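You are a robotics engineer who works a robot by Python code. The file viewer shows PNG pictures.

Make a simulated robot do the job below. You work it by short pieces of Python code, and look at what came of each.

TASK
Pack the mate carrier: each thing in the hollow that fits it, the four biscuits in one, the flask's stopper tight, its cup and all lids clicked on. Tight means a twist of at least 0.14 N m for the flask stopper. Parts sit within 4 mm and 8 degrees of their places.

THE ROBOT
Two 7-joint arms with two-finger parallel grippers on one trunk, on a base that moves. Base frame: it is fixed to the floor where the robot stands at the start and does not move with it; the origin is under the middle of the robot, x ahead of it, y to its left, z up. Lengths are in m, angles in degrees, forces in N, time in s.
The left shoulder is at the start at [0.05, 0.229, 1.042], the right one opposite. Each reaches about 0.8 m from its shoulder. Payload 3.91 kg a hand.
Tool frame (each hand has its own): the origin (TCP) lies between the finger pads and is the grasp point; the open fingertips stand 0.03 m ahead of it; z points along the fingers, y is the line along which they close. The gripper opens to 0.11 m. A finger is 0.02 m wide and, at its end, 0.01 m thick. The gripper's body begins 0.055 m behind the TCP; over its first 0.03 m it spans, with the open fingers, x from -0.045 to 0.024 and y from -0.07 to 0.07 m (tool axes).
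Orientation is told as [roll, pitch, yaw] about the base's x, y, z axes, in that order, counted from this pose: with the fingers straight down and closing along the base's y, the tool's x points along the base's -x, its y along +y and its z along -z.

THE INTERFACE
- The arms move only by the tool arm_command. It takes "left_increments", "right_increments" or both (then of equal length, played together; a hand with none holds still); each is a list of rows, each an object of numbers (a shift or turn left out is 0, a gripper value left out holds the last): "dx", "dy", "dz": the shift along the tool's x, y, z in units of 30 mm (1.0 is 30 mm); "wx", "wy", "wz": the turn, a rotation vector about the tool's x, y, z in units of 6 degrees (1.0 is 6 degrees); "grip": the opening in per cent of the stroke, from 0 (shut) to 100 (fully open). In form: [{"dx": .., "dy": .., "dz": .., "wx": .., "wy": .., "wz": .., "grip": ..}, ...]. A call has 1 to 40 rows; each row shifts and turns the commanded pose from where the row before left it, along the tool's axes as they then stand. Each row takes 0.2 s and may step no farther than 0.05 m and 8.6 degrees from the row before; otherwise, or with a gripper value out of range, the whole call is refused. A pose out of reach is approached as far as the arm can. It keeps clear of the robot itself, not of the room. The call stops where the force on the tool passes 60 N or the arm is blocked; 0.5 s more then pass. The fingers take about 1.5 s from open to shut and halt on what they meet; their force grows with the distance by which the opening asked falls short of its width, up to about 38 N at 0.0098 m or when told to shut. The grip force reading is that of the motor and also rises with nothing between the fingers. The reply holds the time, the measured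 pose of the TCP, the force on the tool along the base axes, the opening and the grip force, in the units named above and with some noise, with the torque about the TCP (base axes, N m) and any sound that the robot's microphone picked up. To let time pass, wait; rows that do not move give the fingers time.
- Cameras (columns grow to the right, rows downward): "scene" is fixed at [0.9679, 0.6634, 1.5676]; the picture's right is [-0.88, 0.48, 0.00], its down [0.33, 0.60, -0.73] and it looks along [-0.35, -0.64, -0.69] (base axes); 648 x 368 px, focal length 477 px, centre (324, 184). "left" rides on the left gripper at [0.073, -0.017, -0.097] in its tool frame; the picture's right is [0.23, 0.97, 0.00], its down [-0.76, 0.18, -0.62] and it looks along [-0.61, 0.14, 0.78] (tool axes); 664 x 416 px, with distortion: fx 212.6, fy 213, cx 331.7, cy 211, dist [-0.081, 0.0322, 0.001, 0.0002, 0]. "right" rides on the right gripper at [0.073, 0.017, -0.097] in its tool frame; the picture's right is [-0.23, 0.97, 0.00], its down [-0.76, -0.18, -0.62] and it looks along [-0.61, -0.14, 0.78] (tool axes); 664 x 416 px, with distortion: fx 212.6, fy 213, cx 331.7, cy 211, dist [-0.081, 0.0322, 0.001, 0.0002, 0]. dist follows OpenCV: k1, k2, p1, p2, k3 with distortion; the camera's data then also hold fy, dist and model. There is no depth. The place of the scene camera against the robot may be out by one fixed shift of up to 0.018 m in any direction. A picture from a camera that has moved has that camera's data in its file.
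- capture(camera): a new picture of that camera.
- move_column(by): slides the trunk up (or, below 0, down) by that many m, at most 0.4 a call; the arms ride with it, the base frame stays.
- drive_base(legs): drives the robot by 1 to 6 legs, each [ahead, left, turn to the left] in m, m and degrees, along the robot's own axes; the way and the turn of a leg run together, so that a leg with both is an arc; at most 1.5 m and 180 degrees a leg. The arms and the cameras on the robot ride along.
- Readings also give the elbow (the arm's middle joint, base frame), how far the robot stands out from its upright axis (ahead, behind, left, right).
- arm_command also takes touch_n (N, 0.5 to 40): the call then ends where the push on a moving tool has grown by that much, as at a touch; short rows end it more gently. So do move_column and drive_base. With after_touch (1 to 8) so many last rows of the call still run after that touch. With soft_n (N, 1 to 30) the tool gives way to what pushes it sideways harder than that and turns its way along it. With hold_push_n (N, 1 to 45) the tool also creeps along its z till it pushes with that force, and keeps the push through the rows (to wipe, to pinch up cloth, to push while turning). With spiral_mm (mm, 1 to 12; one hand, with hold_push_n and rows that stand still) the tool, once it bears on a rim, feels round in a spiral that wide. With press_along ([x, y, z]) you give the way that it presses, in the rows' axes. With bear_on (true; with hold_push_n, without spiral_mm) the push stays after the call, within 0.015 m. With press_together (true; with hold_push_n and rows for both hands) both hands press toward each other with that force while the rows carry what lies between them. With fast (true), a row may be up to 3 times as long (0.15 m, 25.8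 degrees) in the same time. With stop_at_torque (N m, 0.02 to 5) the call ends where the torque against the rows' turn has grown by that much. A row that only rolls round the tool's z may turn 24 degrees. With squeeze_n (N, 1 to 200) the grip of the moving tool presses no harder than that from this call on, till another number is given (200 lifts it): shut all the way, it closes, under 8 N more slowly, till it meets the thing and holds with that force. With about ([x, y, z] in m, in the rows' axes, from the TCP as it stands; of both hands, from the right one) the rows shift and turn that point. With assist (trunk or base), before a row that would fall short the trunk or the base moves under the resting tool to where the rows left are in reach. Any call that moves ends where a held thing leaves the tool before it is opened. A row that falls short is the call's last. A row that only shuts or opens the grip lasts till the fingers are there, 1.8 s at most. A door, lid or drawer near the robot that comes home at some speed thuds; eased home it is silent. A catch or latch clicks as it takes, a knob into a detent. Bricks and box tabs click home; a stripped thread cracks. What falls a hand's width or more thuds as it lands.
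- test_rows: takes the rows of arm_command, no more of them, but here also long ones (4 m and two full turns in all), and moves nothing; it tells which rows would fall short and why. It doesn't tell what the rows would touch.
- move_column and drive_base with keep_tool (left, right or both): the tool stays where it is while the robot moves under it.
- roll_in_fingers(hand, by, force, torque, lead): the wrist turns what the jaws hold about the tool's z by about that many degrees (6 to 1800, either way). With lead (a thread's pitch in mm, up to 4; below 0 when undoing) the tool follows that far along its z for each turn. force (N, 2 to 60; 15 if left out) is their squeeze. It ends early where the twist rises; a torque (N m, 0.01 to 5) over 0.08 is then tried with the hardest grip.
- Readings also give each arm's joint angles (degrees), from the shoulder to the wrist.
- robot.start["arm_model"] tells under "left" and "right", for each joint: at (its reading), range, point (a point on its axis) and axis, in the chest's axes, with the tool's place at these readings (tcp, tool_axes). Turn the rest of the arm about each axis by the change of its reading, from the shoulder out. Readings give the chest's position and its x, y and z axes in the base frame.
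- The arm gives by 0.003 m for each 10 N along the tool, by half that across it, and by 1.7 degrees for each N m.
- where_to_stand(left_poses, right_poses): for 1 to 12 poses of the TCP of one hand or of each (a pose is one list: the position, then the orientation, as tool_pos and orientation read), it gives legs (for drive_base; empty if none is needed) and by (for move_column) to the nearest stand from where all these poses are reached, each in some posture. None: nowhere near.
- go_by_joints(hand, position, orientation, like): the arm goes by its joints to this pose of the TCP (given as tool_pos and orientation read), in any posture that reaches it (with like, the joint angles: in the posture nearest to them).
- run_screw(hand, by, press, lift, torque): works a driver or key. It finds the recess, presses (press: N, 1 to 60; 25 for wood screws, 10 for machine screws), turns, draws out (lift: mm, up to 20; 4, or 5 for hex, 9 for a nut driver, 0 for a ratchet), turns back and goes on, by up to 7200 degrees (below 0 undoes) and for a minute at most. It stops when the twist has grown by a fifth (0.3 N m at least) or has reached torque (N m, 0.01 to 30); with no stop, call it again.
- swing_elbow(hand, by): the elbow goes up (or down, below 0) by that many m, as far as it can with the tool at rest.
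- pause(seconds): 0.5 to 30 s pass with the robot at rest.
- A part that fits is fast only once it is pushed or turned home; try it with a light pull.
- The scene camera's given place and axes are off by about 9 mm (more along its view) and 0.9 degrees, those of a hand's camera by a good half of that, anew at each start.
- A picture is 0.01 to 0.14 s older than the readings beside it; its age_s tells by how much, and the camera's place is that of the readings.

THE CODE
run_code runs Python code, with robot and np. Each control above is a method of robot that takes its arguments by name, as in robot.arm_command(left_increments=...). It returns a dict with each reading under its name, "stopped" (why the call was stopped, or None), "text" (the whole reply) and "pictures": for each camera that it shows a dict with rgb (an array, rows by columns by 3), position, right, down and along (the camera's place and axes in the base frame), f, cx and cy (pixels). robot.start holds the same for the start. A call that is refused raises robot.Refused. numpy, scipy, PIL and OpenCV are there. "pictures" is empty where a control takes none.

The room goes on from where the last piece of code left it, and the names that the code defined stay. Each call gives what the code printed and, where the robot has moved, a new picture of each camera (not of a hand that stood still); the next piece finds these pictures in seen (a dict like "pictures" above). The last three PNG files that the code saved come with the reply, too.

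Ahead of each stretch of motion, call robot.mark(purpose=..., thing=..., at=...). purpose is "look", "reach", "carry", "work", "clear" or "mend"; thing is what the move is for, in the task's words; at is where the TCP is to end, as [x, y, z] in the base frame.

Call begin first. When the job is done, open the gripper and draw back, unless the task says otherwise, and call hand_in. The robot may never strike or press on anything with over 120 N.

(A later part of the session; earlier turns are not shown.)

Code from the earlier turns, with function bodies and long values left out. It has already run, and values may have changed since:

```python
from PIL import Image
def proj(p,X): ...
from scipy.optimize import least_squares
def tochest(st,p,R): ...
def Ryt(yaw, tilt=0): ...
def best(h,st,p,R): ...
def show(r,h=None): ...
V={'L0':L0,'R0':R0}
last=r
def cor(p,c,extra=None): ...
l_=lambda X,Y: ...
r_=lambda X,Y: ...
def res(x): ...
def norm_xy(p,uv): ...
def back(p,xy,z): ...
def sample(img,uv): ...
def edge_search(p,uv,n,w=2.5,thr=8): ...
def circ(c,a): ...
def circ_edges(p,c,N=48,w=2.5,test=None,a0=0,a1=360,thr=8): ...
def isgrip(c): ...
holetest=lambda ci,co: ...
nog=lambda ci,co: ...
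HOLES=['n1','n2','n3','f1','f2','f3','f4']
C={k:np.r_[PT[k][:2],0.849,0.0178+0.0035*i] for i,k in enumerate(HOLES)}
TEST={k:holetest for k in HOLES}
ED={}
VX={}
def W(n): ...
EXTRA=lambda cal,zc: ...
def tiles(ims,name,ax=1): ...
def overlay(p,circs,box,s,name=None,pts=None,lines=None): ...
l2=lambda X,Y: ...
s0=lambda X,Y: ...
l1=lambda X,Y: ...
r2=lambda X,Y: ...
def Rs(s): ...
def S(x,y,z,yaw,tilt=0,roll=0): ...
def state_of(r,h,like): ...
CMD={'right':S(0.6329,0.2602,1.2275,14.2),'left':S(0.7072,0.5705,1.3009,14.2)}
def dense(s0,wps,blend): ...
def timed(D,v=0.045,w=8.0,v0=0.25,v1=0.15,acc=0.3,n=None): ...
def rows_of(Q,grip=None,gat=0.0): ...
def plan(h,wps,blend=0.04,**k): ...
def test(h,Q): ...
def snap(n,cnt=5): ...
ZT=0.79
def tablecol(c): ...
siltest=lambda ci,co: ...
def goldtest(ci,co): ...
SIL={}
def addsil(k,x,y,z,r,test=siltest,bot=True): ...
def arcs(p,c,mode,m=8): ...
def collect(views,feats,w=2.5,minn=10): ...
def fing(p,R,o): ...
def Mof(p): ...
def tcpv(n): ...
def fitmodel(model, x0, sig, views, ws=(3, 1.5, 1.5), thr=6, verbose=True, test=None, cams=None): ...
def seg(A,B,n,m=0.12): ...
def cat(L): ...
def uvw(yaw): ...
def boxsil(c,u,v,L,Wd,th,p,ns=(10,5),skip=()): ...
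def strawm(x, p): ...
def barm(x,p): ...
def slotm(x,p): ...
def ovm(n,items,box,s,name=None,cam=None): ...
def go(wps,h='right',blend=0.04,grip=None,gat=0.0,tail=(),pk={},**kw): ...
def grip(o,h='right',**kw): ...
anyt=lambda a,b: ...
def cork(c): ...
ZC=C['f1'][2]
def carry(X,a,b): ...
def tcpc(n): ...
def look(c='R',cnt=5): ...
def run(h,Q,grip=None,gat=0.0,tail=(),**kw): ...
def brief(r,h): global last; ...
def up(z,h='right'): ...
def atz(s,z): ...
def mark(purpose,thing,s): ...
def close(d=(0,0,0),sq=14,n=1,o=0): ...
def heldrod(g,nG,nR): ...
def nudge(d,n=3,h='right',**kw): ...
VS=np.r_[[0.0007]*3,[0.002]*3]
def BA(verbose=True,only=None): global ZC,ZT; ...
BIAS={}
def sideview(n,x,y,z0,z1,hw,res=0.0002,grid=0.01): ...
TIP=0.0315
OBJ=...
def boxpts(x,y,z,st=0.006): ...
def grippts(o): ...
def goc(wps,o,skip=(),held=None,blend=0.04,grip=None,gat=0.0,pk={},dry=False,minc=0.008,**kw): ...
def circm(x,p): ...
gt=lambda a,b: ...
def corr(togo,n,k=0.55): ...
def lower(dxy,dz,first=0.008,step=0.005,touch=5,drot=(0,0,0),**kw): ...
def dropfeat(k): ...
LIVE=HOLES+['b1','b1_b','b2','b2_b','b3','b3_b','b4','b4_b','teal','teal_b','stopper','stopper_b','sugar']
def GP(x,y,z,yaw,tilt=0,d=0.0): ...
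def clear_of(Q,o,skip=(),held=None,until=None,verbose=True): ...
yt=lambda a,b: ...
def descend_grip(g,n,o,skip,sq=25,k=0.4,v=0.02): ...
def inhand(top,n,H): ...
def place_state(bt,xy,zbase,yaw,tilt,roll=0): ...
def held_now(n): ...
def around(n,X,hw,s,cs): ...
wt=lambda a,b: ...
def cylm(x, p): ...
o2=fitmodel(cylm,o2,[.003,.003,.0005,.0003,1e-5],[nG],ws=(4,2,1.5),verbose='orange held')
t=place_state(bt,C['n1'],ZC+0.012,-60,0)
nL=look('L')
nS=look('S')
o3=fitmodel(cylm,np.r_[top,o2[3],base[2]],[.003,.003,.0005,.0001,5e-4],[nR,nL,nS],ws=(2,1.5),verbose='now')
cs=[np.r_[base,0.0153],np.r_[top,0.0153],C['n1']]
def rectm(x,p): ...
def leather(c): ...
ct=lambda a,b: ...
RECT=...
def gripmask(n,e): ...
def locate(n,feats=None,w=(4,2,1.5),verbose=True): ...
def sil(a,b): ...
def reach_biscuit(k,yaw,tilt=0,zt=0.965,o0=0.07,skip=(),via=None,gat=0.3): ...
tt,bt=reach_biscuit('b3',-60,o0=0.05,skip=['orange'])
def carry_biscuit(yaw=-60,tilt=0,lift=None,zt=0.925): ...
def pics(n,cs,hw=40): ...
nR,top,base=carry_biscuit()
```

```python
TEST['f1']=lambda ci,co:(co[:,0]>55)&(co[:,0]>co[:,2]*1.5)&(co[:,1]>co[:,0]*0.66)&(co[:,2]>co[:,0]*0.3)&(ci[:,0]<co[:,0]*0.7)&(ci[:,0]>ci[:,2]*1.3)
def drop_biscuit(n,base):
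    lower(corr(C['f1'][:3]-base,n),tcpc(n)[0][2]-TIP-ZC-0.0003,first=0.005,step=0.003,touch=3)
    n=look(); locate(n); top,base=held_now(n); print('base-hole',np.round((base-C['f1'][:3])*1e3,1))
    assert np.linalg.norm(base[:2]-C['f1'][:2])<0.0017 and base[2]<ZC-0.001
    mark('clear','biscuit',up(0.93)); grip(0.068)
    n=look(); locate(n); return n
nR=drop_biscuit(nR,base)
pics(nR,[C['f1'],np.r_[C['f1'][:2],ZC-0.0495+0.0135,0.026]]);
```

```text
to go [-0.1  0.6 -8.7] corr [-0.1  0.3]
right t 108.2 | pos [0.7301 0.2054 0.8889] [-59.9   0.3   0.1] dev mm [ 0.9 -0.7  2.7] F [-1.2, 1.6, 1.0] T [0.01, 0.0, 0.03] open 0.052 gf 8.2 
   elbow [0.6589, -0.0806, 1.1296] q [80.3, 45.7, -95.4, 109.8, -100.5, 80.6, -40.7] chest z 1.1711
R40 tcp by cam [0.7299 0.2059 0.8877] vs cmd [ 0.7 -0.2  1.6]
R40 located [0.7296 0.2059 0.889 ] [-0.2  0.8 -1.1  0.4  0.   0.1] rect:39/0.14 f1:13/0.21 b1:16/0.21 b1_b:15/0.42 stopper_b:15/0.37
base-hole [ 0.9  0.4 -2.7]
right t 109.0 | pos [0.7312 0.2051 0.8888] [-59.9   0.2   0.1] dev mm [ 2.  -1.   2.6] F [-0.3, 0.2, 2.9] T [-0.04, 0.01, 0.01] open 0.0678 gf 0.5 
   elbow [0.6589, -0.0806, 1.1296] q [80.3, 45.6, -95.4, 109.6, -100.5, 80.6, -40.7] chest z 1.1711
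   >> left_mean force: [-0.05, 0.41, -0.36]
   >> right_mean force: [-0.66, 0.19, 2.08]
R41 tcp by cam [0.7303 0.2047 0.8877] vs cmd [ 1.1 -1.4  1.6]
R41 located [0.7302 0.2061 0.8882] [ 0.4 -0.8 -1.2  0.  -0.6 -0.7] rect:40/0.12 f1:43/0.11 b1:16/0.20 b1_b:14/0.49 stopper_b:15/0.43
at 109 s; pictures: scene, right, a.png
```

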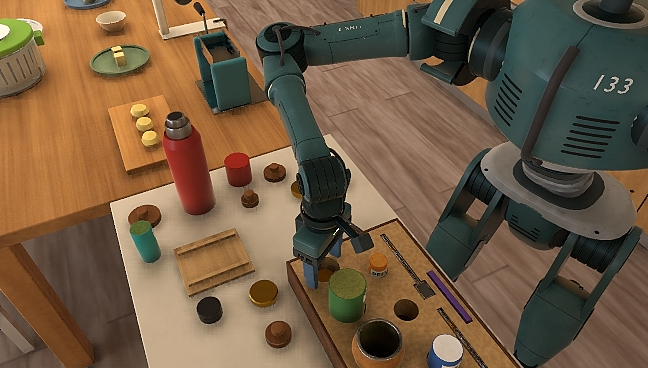

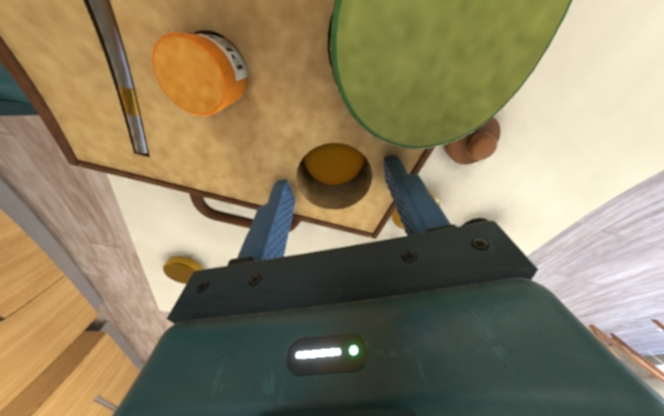

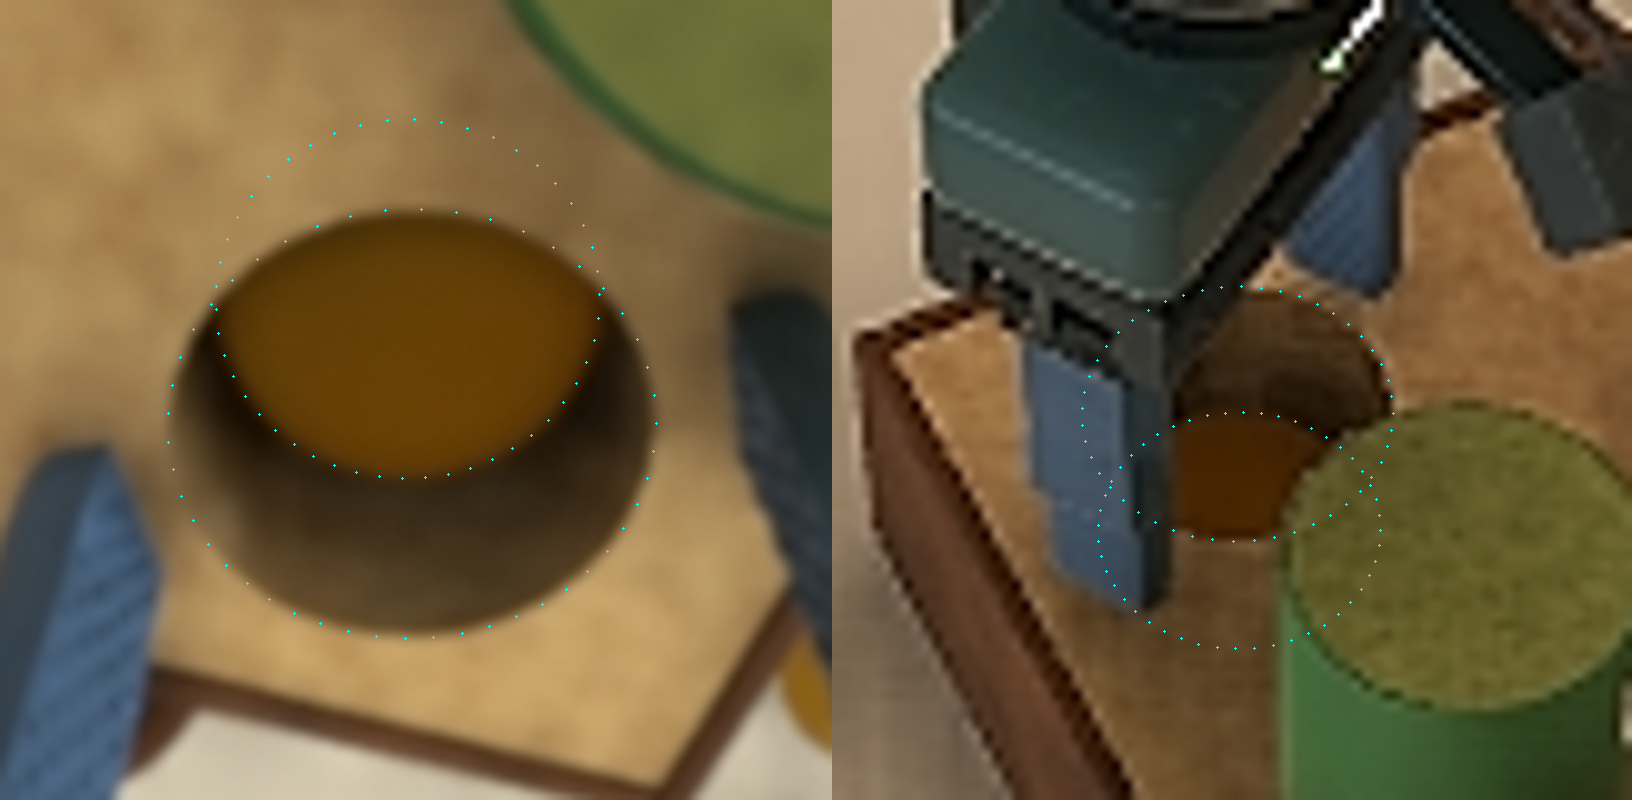

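```python
def drop_biscuit(n,base):
    dz=tcpc(n)[0][2]-TIP-ZC-0.0008-0.4*(tcpc(n)[0][2]-CMD['right'][2])
    lower(corr(C['f1'][:3]-base,n),dz,first=0.005,step=0.003,touch=3)
    n=look(); locate(n); top,base=held_now(n); print('base-hole',np.round((base-C['f1'][:3])*1e3,1))
    assert np.linalg.norm(base[:2]-C['f1'][:2])<0.0017 and base[2]<ZC-0.001
    mark('clear','biscuit',up(0.93)); grip(0.068)
    n=look(); locate(n); return n
TYP=np.array([0.0002,-0.0002])
tt,bt=reach_biscuit('b2',-60,zt=0.93)
assert 0.048<last['right_opening']<0.054 and np.abs(bt[:2]).max()<0.003
nR,top,base=carry_biscuit()
pics(nR,[np.r_[base,0.026],np.r_[top,0.026],C['f1']]); Image.open('a.png').save('b.png')
nR=drop_biscuit(nR,base)
pics(nR,[C['f1'],np.r_[C['f1'][:2],ZC-0.0495+0.027,0.026]]);
```

```text
clearance: ['carrier 4mm@[0.73 0.21 0.89]', 'b2 17mm@[ 0.65 -0.04  0.86]', 'b1 27mm@[ 0.65 -0.04  0.86]', 'yerba 31mm@[0.73 0.21 0.89]']
right t 111.5 | pos [ 0.6521 -0.0466  0.8585] [-59.9   0.3   0.1] dev mm [ 2.2 -2.1 -0.1] F [-1.0, 0.5, 0.1] T [0.0, 0.03, -0.02] open 0.0678 gf 0.1 
   elbow [0.4538, -0.2366, 1.1665] q [74.1, 95.0, -101.1, 126.1, -105.2, 67.6, -72.0] chest z 1.1697
R42 tcp by cam [ 0.6511 -0.0461  0.8593] vs cmd [ 1.2 -1.6  0.7]
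R42 located [ 0.6514 -0.0467  0.8596] [ 0.2  0.7  0.2 -0.4 -1.5 -0.5] b1:22/0.29 b2:21/0.25 teal_b:18/0.14
b2 [ 0.6489 -0.0449  0.8118  0.0257  0.799 ] sd [0.0001 0.0002 0.0003 0.0001 0.    ] R42:27/0.30
shift [-0.0004 -0.0001 -0.0001 -0.0004]
clearance: ['b1 21mm@[ 0.65 -0.04  0.84]', 'lidS 48mm@[ 0.65 -0.04  0.86]', 'lidO 60mm@[ 0.65 -0.04  0.84]', 'carrier 65mm@[ 0.65 -0.04  0.84]']
right t 113.8 | pos [ 0.6514 -0.0431  0.8363] [-59.7   0.2   0. ] dev mm [2.  0.6 0.3] F [-0.2, 0.1, 0.4] T [0.0, -0.02, 0.04] open 0.0517 gf 7.0 
   elbow [0.4644, -0.2361, 1.1615] q [71.6, 92.6, -102.9, 124.0, -107.8, 64.0, -70.6] chest z 1.1697
   >> left_mean force: [0.2, 0.04, 0.01]
   >> right_mean force: [0.21, -0.07, -0.14]
R43 tcp by cam [ 0.6514 -0.0439  0.8368] vs cmd [ 2.  -0.2  0.8]
R43 located [ 0.6519 -0.0447  0.8365] [ 0.3  0.5  0.8 -0.6 -0.2  0.3] b1:24/0.35 teal_b:10/0.09
held [ 0.6513 -0.0434  0.8118  0.0257  0.799 ] sd [0.0002 0.0003 0.0003 0.0001 0.    ] R43:16/0.23
in hand top [ 1.4  0.2 24.7] base [ 1.3  0.2 37.5]
clearance: ['carrier 7mm@[0.73 0.2  0.9 ]', 'b1 25mm@[ 0.65 -0.04  0.84]', 'yerba 30mm@[0.73 0.2  0.9 ]', 'lidS 33mm@[ 0.65 -0.04  0.84]']
right t 116.3 | pos [0.7345 0.2028 0.9017] [-59.7   0.2   0.1] dev mm [ 4.5 -1.7  1.1] F [-0.5, -0.3, -1.0] T [0.03, 0.0, 0.01] open 0.0519 gf 7.8 
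   elbow [0.6565, -0.083, 1.1383] q [81.8, 46.3, -94.6, 110.0, -98.8, 82.0, -41.5] chest z 1.1712
R44 tcp by cam [0.7332 0.2032 0.9017] vs cmd [ 3.1 -1.3  1.1]
R44 located [0.7334 0.2031 0.9023] [ 0.4  0.5 -0.4  0.1 -1.6 -0.2] rect:39/0.13 f1:16/0.16 b1:17/0.17 b1_b:18/0.41 stopper_b:20/0.17
top [0.7327 0.2044 0.8776] base [0.7327 0.2044 0.8648] hole [0.7289 0.2055 0.8565 0.0278]
to go [-3.8  1.1 -8.4] corr [-2.1  0.5]
right t 117.6 | pos [0.7299 0.2048 0.8886] [-59.7   0.2   0.1] dev mm [ 2.  -0.2  0.9] F [0.3, -0.9, -1.0] T [0.0, -0.01, 0.02] open 0.0519 gf 7.0 
   elbow [0.6573, -0.0835, 1.1337] q [81.3, 45.8, -96.5, 110.0, -100.0, 80.1, -40.6] chest z 1.1717
R45 tcp by cam [0.7299 0.2029 0.8893] vs cmd [ 2.  -2.   1.5]
R45 located [0.729  0.205  0.8897] [-0.4 -1.2 -1.7  2.6  1.   0.8] rect:40/0.10 b1:16/0.22 b1_b:17/0.28 stopper_b:15/0.34
base-hole [-0.5  0.8 -4.3]
right t 118.2 | pos [0.73   0.2048 0.8886] [-59.7   0.2   0.1] dev mm [ 2.1 -0.2  0.9] F [-0.1, 0.5, 0.3] T [0.0, -0.03, 0.0] open 0.0678 gf 0.0 
   elbow [0.6573, -0.0835, 1.1337] q [81.3, 45.8, -96.5, 110.0, -100.0, 80.1, -40.6] chest z 1.1716
   >> left_mean force: [0.05, 0.65, -0.08]
   >> right_mean force: [0.09, 0.14, 0.05]
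R46 tcp by cam [0.73   0.203  0.8893] vs cmd [ 2.1 -2.   1.5]
R46 located [0.7292 0.205  0.8894] [-0.3 -1.4 -1.5  1.9  1.1  0.9] rect:41/0.12 f1:46/0.08 b1:16/0.21 b1_b:18/0.32 stopper_b:16/0.53
at 118 s; pictures: scene, b.png, a.png
```

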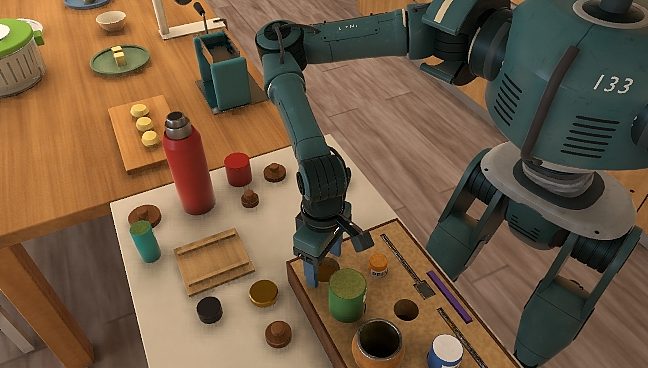

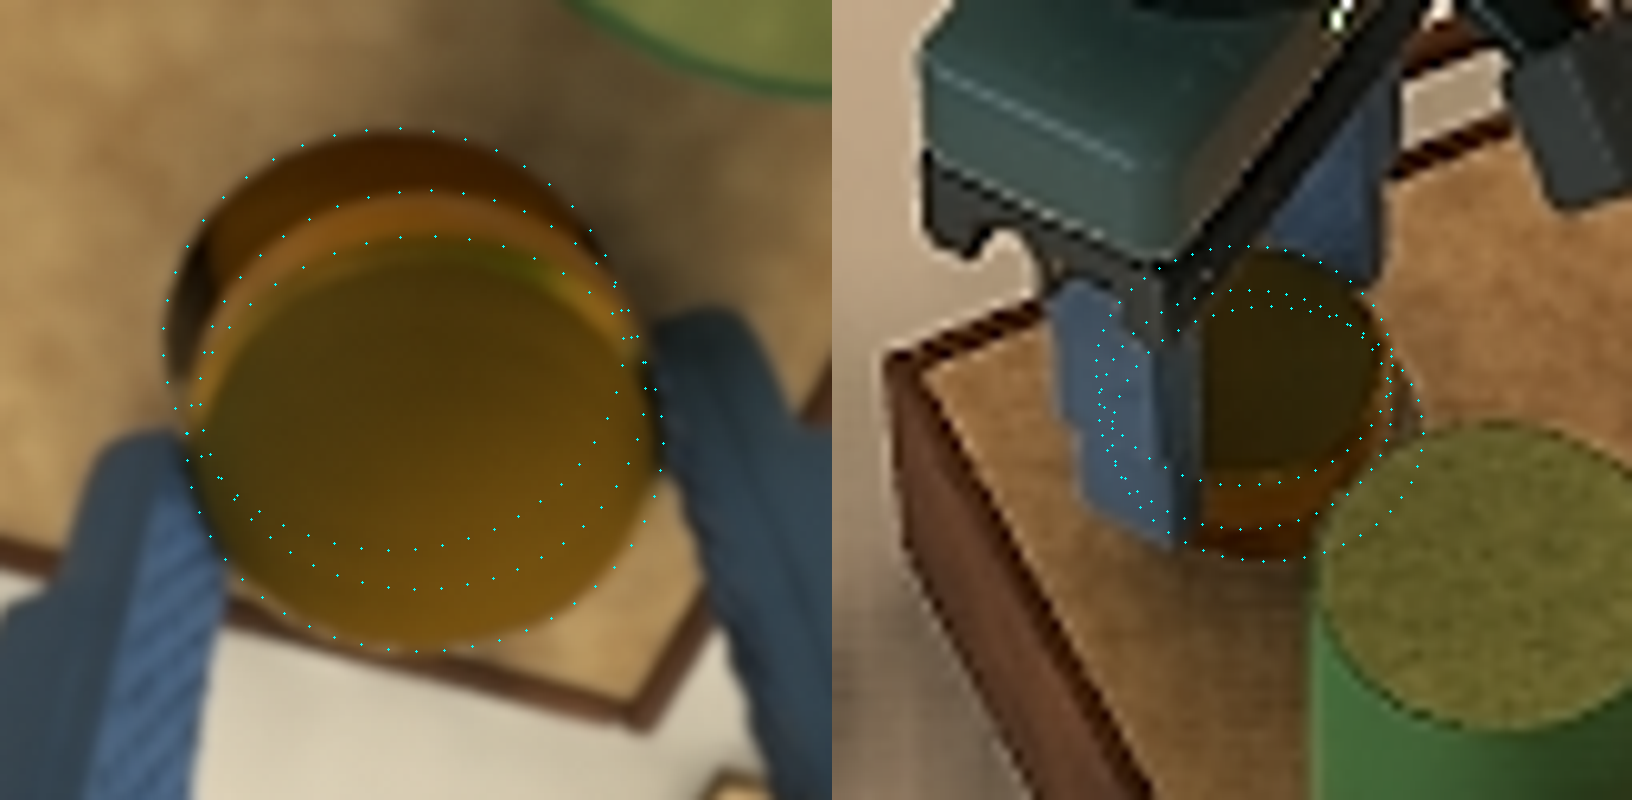

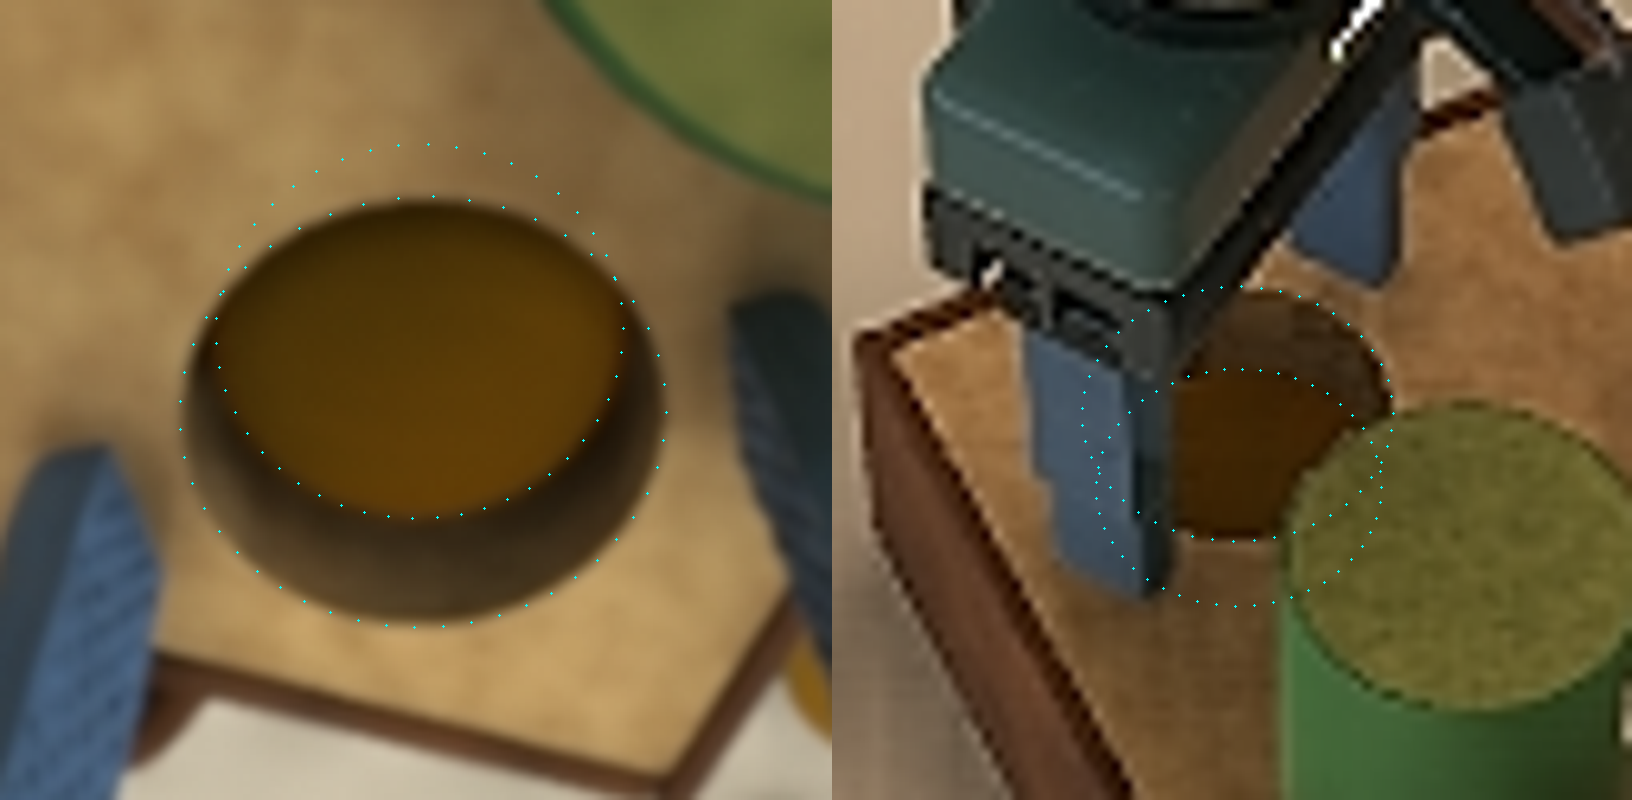

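```python
CMD['right'][:3]+=[0.0022,0,0.0012]; TYP=np.array([-0.0004,-0.0003])
tt,bt=reach_biscuit('b1',-50,6,zt=0.93,via=S(0.59,-0.01,0.915,-50,6))
assert 0.048<last['right_opening']<0.054 and np.abs(bt[:2]).max()<0.003
nR,top,base=carry_biscuit(-55,6,lift=up(0.925)+[0.02,0,0,0,0,0])
pics(nR,[np.r_[base,0.026],np.r_[top,0.026],C['f1']]); Image.open('a.png').save('b.png')
nR=drop_biscuit(nR,base)
pics(nR,[C['f1'],np.r_[C['f1'][:2],ZC-0.0495+0.0405,0.026]]);
```

```text
clearance: ['carrier 6mm@[0.73 0.2  0.89]', 'b1 17mm@[ 0.57 -0.03  0.86]', 'yerba 33mm@[0.73 0.2  0.89]', 'orange 58mm@[0.73 0.2  0.89]']
right t 120.6 | pos [ 0.5671 -0.0321  0.8581] [-50.    6.1  -0.2] dev mm [-2.7  0.6 -0.4] F [-0.6, -0.1, 0.0] T [-0.01, 0.02, 0.0] open 0.0678 gf 0.2 
   elbow [0.4012, -0.2469, 1.1833] q [72.2, 105.3, -107.0, 138.0, -107.0, 63.0, -81.4] chest z 1.1705
R47 tcp by cam [ 0.5672 -0.0322  0.8579] vs cmd [-2.6  0.4 -0.6]
R47 located [ 0.5674 -0.0324  0.8577] [ 0.3  0.2  0.2  0.4 -1.2  0.1] b1:23/0.30 teal_b:21/0.15
b1 [ 0.5671 -0.0308  0.8118  0.0255  0.799 ] sd [0.0002 0.0002 0.0003 0.0001 0.    ] R47:23/0.27
shift [-0.     -0.0004 -0.0001 -0.0006]
clearance: ['carrier 73mm@[ 0.57 -0.03  0.84]', 'lidS 85mm@[ 0.57 -0.03  0.84]', 'lidO 131mm@[ 0.57 -0.03  0.84]', 'cup 143mm@[ 0.57 -0.03  0.84]']
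right t 122.9 | pos [ 0.5694 -0.0327  0.836 ] [-50.    6.1  -0.2] dev mm [-1.2  0.2 -0.9] F [0.0, -1.0, 0.5] T [0.0, 0.0, 0.02] open 0.052 gf 8.2 
   elbow [0.4142, -0.2458, 1.18] q [70.4, 102.2, -109.3, 135.5, -110.0, 59.6, -79.5] chest z 1.1705
   >> left_mean force: [0.06, 0.23, 0.05]
   >> right_mean force: [0.18, 0.12, -0.04]
R48 tcp by cam [ 0.5698 -0.0314  0.8369] vs cmd [-0.8  1.5  0. ]
R48 located [ 0.5696 -0.0318  0.8368] [-0.2  0.1  0.3  0.1 -1.4  0.7] teal_b:14/0.15
held [ 0.5675 -0.0291  0.8119  0.0255  0.799 ] sd [0.0002 0.0002 0.0003 0.0001 0.    ] R48:16/0.31
in hand top [ 0.8  0.1 25.1] base [-0.6  0.1 37.9]
clearance: ['carrier 7mm@[0.73 0.2  0.9 ]', 'yerba 30mm@[0.73 0.2  0.9 ]', 'orange 55mm@[0.73 0.2  0.9 ]', 'lidT 76mm@[0.73 0.2  0.9 ]']
right t 125.5 | pos [0.7299 0.2028 0.9015] [-55.    6.4  -0.1] dev mm [-1.5 -0.1  0.7] F [-0.2, 0.4, -0.8] T [0.03, -0.01, -0.01] open 0.0519 gf 8.0 
   elbow [0.6495, -0.0951, 1.1348] q [80.9, 48.7, -94.0, 109.3, -94.4, 77.7, -50.2] chest z 1.1709
R49 tcp by cam [0.7311 0.203  0.9009] vs cmd [-0.4  0.1  0.1]
R49 located [0.7303 0.2031 0.9016] [-0.4  0.1 -0.8  0.8 -2.7  0. ] rect:39/0.14 f1:13/0.24
top [0.7283 0.2061 0.8767] base [0.7283 0.2061 0.8638] hole [0.7289 0.2055 0.8565 0.0278]
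to go [ 0.6 -0.6 -7.4] corr [ 0.2 -0.3]
right t 126.8 | pos [0.73   0.2023 0.8881] [-55.    6.4  -0.1] dev mm [-1.6 -0.3 -0.2] F [-0.2, 0.3, 1.2] T [-0.04, 0.02, 0.06] open 0.0519 gf 8.2 
   elbow [0.6475, -0.0983, 1.1286] q [79.6, 48.6, -94.6, 108.8, -95.8, 76.5, -50.5] chest z 1.1709
R50 tcp by cam [0.7307 0.2018 0.8893] vs cmd [-0.9 -0.8  1. ]
R50 located [0.7301 0.2023 0.8892] [ 0.  -0.4 -0.3  2.3 -2.8  1. ] rect:40/0.11 f1:10/0.38
base-hole [-0.8 -0.1 -4.9]
right t 127.6 | pos [0.7304 0.2026 0.8881] [-55.    6.3  -0.1] dev mm [-1.2 -0.  -0.2] F [0.4, 0.5, 3.4] T [-0.07, 0.05, 0.0] open 0.0676 gf 0.0 
   elbow [0.6475, -0.0983, 1.1286] q [79.6, 48.5, -94.6, 108.7, -95.8, 76.5, -50.5] chest z 1.1709
   >> left_mean force: [0.25, -0.05, 0.02]
   >> right_mean force: [0.73, 0.21, 1.96]
R51 tcp by cam [0.7311 0.2021 0.8894] vs cmd [-0.5 -0.5  1. ]
R51 located [0.7306 0.2029 0.8891] [-0.2 -0.9 -0.3  0.4 -0.4  1. ] rect:42/0.12 f1:48/0.12
at 128 s; pictures: scene, right, b.png, a.png
```

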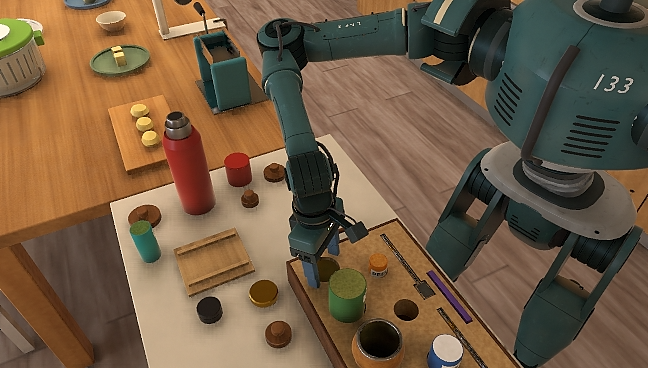

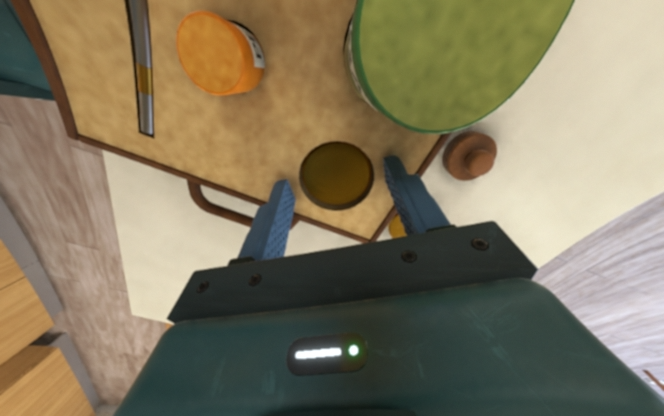

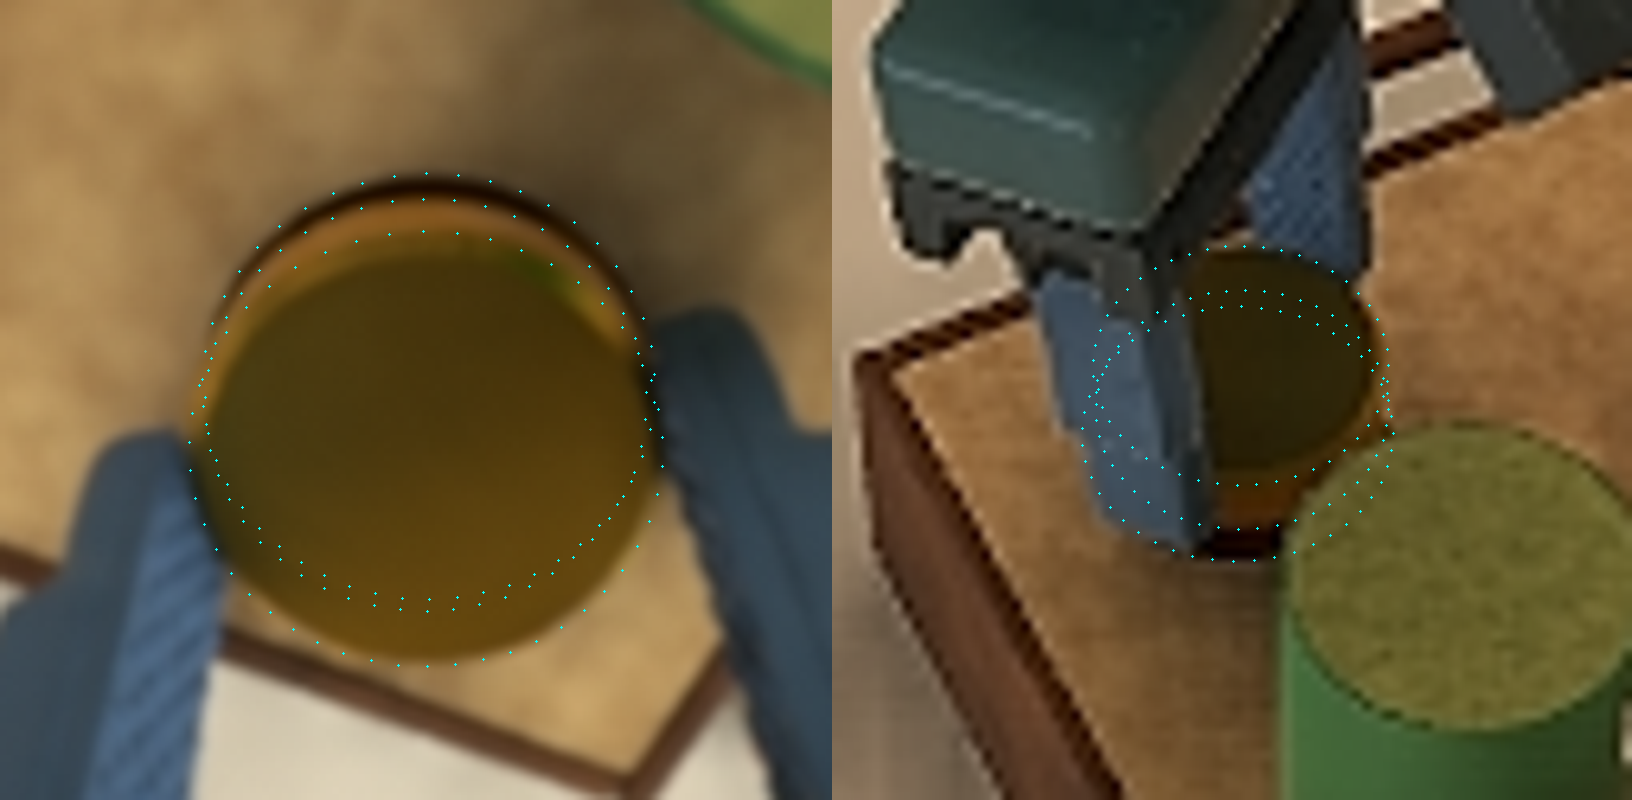

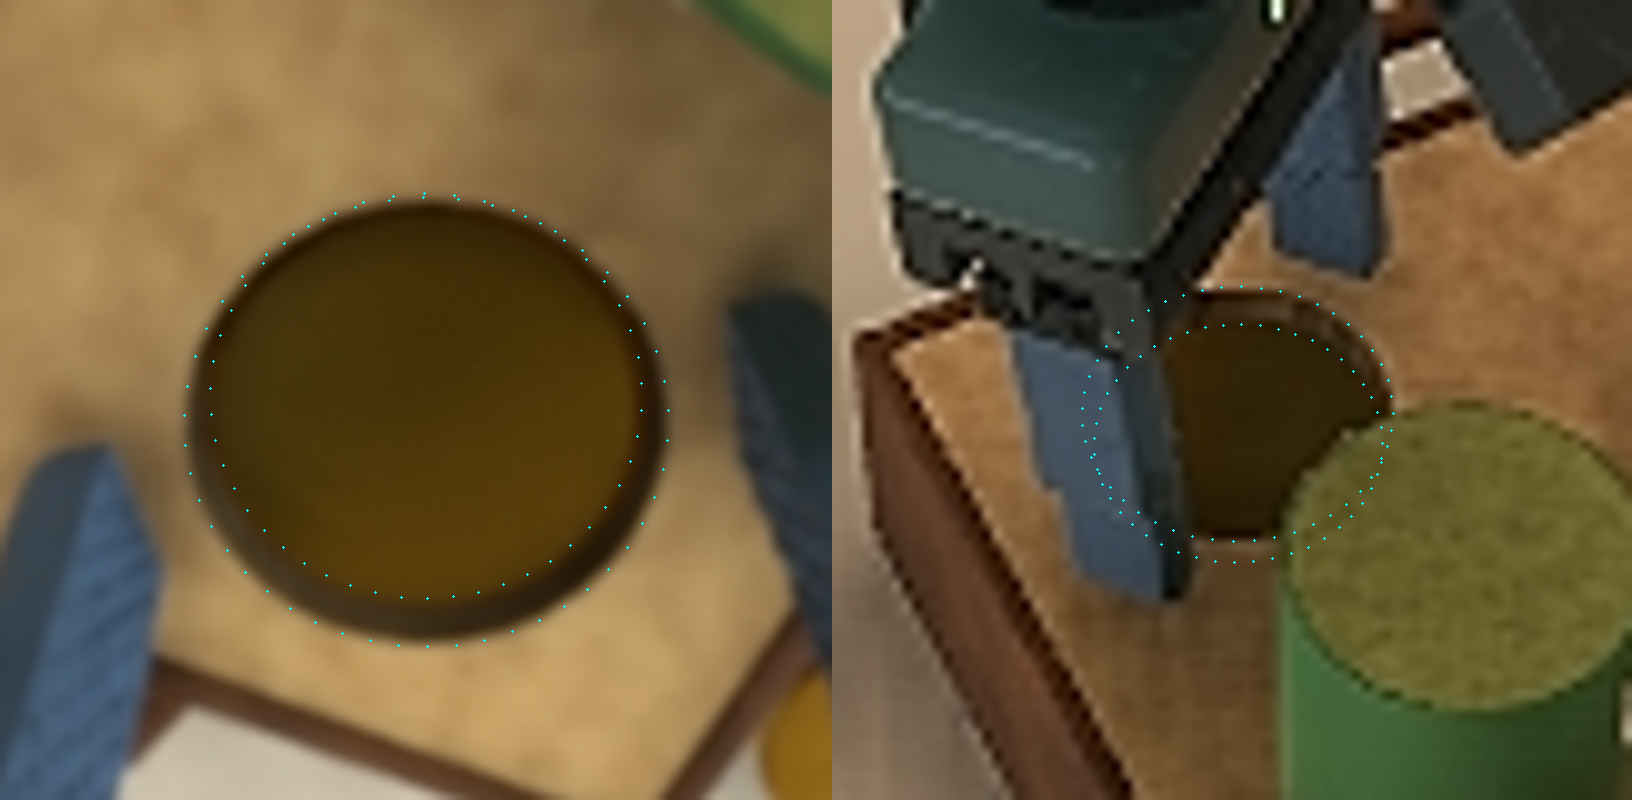

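```python
def clear_of(Q,o,skip=(),held=None,until=None,verbose=True):
    P=grippts(o); best={}; u,v,w=uvw(RECT[3])
    D=np.concatenate([np.linspace(a,b,4)[1:] for a,b in zip(Q[:-1],Q[1:])])
    for s in D:
        X=P@Rs(s).T+s[:3]
        if held: X=np.vstack([X,circ(np.r_[s[:3]+Rs(s)@held[1],held[0]],np.linspace(0,6.28,24))])
        for k,(x,y,r,z) in OBJ.items():
            if k in skip: continue
            a=np.hypot(X[:,0]-x,X[:,1]-y)-r; b=X[:,2]-z; d=np.where((a>0)&(b>0),np.hypot(a,b),np.maximum(a,b)).min()
            if d<best.get(k,(9,))[0]: best[k]=(d,s[:3])
        Y=X-RECT[:3]; a=np.maximum(np.abs(Y@v)-0.1195,np.abs(Y@u)-0.191); d=np.maximum(a,Y[:,2]).min()
        a=np.maximum(np.abs(Y@v)-0.06,np.abs(Y@u)-0.228); d=min(d,np.maximum(a,Y[:,2]+0.005).min())
        if d<best.get('carrier',(9,))[0]: best['carrier']=(d,s[:3])
    if verbose: print('clearance:',['%s %.0fmm@%s'%(k,v[0]*1e3,np.round(v[1],2)) for k,v in sorted(best.items(),key=lambda kv:kv[1][0])[:4]])
    return min(v[0] for k,v in best.items() if k!='carrier'),best['carrier'][0]
for yaw in (-10,-20,-30,-45,-135):
    g=GP(C['b4'][0],C['b4'][1],ZT+0.0055,yaw,0,TIP); print(yaw,end=' '); clear_of(np.array([atz(g,0.92),g]),0.068,['b4'])
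```

```text
-10 clearance: ['lidT 13mm@[0.84 0.17 0.84]', 'yerba 34mm@[0.84 0.17 0.84]', 'carrier 35mm@[0.84 0.17 0.84]', 'stopper 72mm@[0.84 0.17 0.84]']
-20 clearance: ['lidT 13mm@[0.84 0.17 0.84]', 'yerba 24mm@[0.84 0.17 0.84]', 'carrier 29mm@[0.84 0.17 0.86]', 'stopper 66mm@[0.84 0.17 0.84]']
-30 clearance: ['lidT 15mm@[0.84 0.17 0.84]', 'carrier 23mm@[0.84 0.17 0.89]', 'yerba 24mm@[0.84 0.17 0.84]', 'stopper 60mm@[0.84 0.17 0.84]']
-45 clearance: ['carrier 15mm@[0.84 0.17 0.86]', 'lidT 23mm@[0.84 0.17 0.84]', 'yerba 32mm@[0.84 0.17 0.84]', 'stopper 49mm@[0.84 0.17 0.84]']
-135 clearance: ['carrier 9mm@[0.84 0.17 0.86]', 'lidT 32mm@[0.84 0.17 0.84]', 'stopper 38mm@[0.84 0.17 0.84]', 'yerba 57mm@[0.84 0.17 0.84]']
at 128 s; pictures: none, as the robot has not moved
```

```python
tt,bt=reach_biscuit('b4',-40,0,zt=0.918)
assert 0.048<last['right_opening']<0.054 and np.abs(bt[:2]).max()<0.003
def carry_biscuit(yaw=-60,tilt=0,lift=None,zt=0.925):
    t=place_state(bt,C['f1'],ZC+0.006,yaw,tilt); mark('carry','biscuit',t-[0,0,0.009,0,0,0])
    goc([up(zt) if lift is None else lift,atz(t,zt),t],0.053,held=(0.026,bt),blend=[(0.04,0.04),(0.04,0.02)])
    n=look(); locate(n); top,base=held_now(n); print('top',top,'base',base,'hole',C['f1'])
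    return n,top,base
nR,top,base=carry_biscuit(-60,0,zt=0.92)
pics(nR,[np.r_[base,0.026],np.r_[top,0.026],C['f1']]); Image.open('a.png').save('b.png')
nR=drop_biscuit(nR,base)
pics(nR,[C['f1'],np.r_[C['f1'][:2],ZC-0.0495+0.054,0.026]]);
```

```text
clearance: ['carrier 5mm@[0.73 0.2  0.89]', 'b4 17mm@[0.84 0.17 0.86]', 'lidT 21mm@[0.84 0.17 0.86]', 'yerba 31mm@[0.73 0.2  0.89]']
right t 129.3 | pos [0.8336 0.1651 0.8585] [-40.1   0.5  -0.3] dev mm [-2.5 -1.9 -0.1] F [-0.2, 0.4, -0.6] T [0.04, 0.01, -0.02] open 0.0677 gf 0.0 
   elbow [0.6646, -0.0676, 1.1228] q [78.3, 43.3, -95.0, 85.6, -97.3, 76.2, -82.3] chest z 1.1709
R52 tcp by cam [0.8316 0.1647 0.8592] vs cmd [-4.5 -2.3  0.5]
R52 located [0.8331 0.1658 0.8588] [ 1.7 -0.3  0.3 -0.7  0.8  0.7] rect:21/0.16 f1:23/0.14 b4:24/0.36
b4 [0.8355 0.1667 0.8113 0.026  0.799 ] sd [0.0002 0.0002 0.0003 0.0001 0.    ] R52:36/0.34
shift [-0.      0.     -0.0001 -0.0004]
clearance: ['carrier 18mm@[0.84 0.17 0.86]', 'lidT 19mm@[0.84 0.17 0.84]', 'yerba 30mm@[0.84 0.17 0.84]', 'stopper 52mm@[0.84 0.17 0.84]']
right t 131.4 | pos [0.8353 0.1684 0.8372] [-39.6   0.4  -0.3] dev mm [-1.9  1.   0.7] F [-0.9, 0.4, 0.0] T [0.02, 0.03, 0.0] open 0.052 gf 8.1 
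   elbow [0.6641, -0.0628, 1.1093] q [76.1, 41.8, -95.5, 83.0, -98.4, 73.9, -83.3] chest z 1.1709
   >> left_mean force: [-0.01, 0.0, -0.01]
   >> right_mean force: [0.0, -0.15, -0.03]
R53 tcp by cam [0.8346 0.169  0.8361] vs cmd [-2.5  1.7 -0.4]
R53 located [0.835  0.1684 0.8363] [-0.   0.6  0.3 -0.7 -0.4 -0.4] rect:18/0.10 f1:20/0.16
held [0.8359 0.1677 0.8114 0.026  0.799 ] sd [0.0002 0.0002 0.0003 0.0001 0.    ] R53:16/0.17
in hand top [-1.3 -0.  24.9] base [-1.3 -0.  37.3]
clearance: ['carrier 7mm@[0.73 0.21 0.9 ]', 'lidT 26mm@[0.84 0.17 0.84]', 'yerba 30mm@[0.73 0.21 0.9 ]', 'stopper 50mm@[0.84 0.17 0.84]']
right t 133.5 | pos [0.7278 0.2057 0.9017] [-60.1   0.5   0.1] dev mm [-1.1 -1.2  1.4] F [0.2, -0.9, -0.7] T [0.05, 0.02, 0.0] open 0.0518 gf 7.1 
   elbow [0.6567, -0.0846, 1.1396] q [83.2, 46.1, -96.2, 111.1, -98.2, 81.1, -39.9] chest z 1.17
R54 tcp by cam [0.7274 0.2061 0.9025] vs cmd [-1.4 -0.8  2.1]
R54 located [0.7275 0.2064 0.9026] [-0.1 -0.1 -0.3  0.4  1.7 -4.1] rect:39/0.22 f1:18/0.16 stopper_b:19/0.21
top [0.7279 0.2055 0.8777] base [0.7279 0.2055 0.8653] hole [0.7289 0.2055 0.8565 0.0278]
to go [ 1.   0.  -8.9] corr [ 0.4 -0.1]
right t 135.3 | pos [0.7288 0.2068 0.8889] [-60.1   0.5   0.1] dev mm [-0.5 -0.   1.5] F [0.5, -0.1, 0.4] T [0.01, -0.03, 0.03] open 0.0518 gf 8.1 
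   elbow [0.6569, -0.0814, 1.1332] q [81.8, 45.6, -96.8, 110.2, -99.6, 79.8, -40.0] chest z 1.17
   >> stopped in row 5 (right hand): the force on the tool changed by as much as was asked; the commanded pose now lies on the row's line, as far along as the tool got
R55 tcp by cam [0.7277 0.2076 0.8901] vs cmd [-1.6  0.8  1.2]
R55 located [0.7276 0.2074 0.8898] [-0.2 -0.1  0.3 -0.5  0.6  0.7] rect:39/0.09 stopper_b:14/0.24
base-hole [-0.8  0.9 -3.9]
right t 135.9 | pos [0.7287 0.2067 0.8888] [-60.1   0.5   0.1] dev mm [-0.6 -0.1 -0.1] F [0.1, -0.4, 0.0] T [0.0, -0.05, 0.04] open 0.0679 gf 0.0 
   elbow [0.6569, -0.0814, 1.1332] q [81.8, 45.6, -96.8, 110.3, -99.6, 79.8, -40.0] chest z 1.17
   >> left_mean force: [0.22, -0.15, -0.02]
   >> right_mean force: [-0.3, 0.14, 0.15]
R56 tcp by cam [0.7277 0.2075 0.89  ] vs cmd [-1.6  0.7  1.1]
R56 located [0.7275 0.2073 0.8897] [-0.3 -0.1  0.3 -0.5  0.6  0.6] rect:40/0.09 stopper_b:14/0.28
at 136 s; pictures: scene, right, b.png, a.png
```

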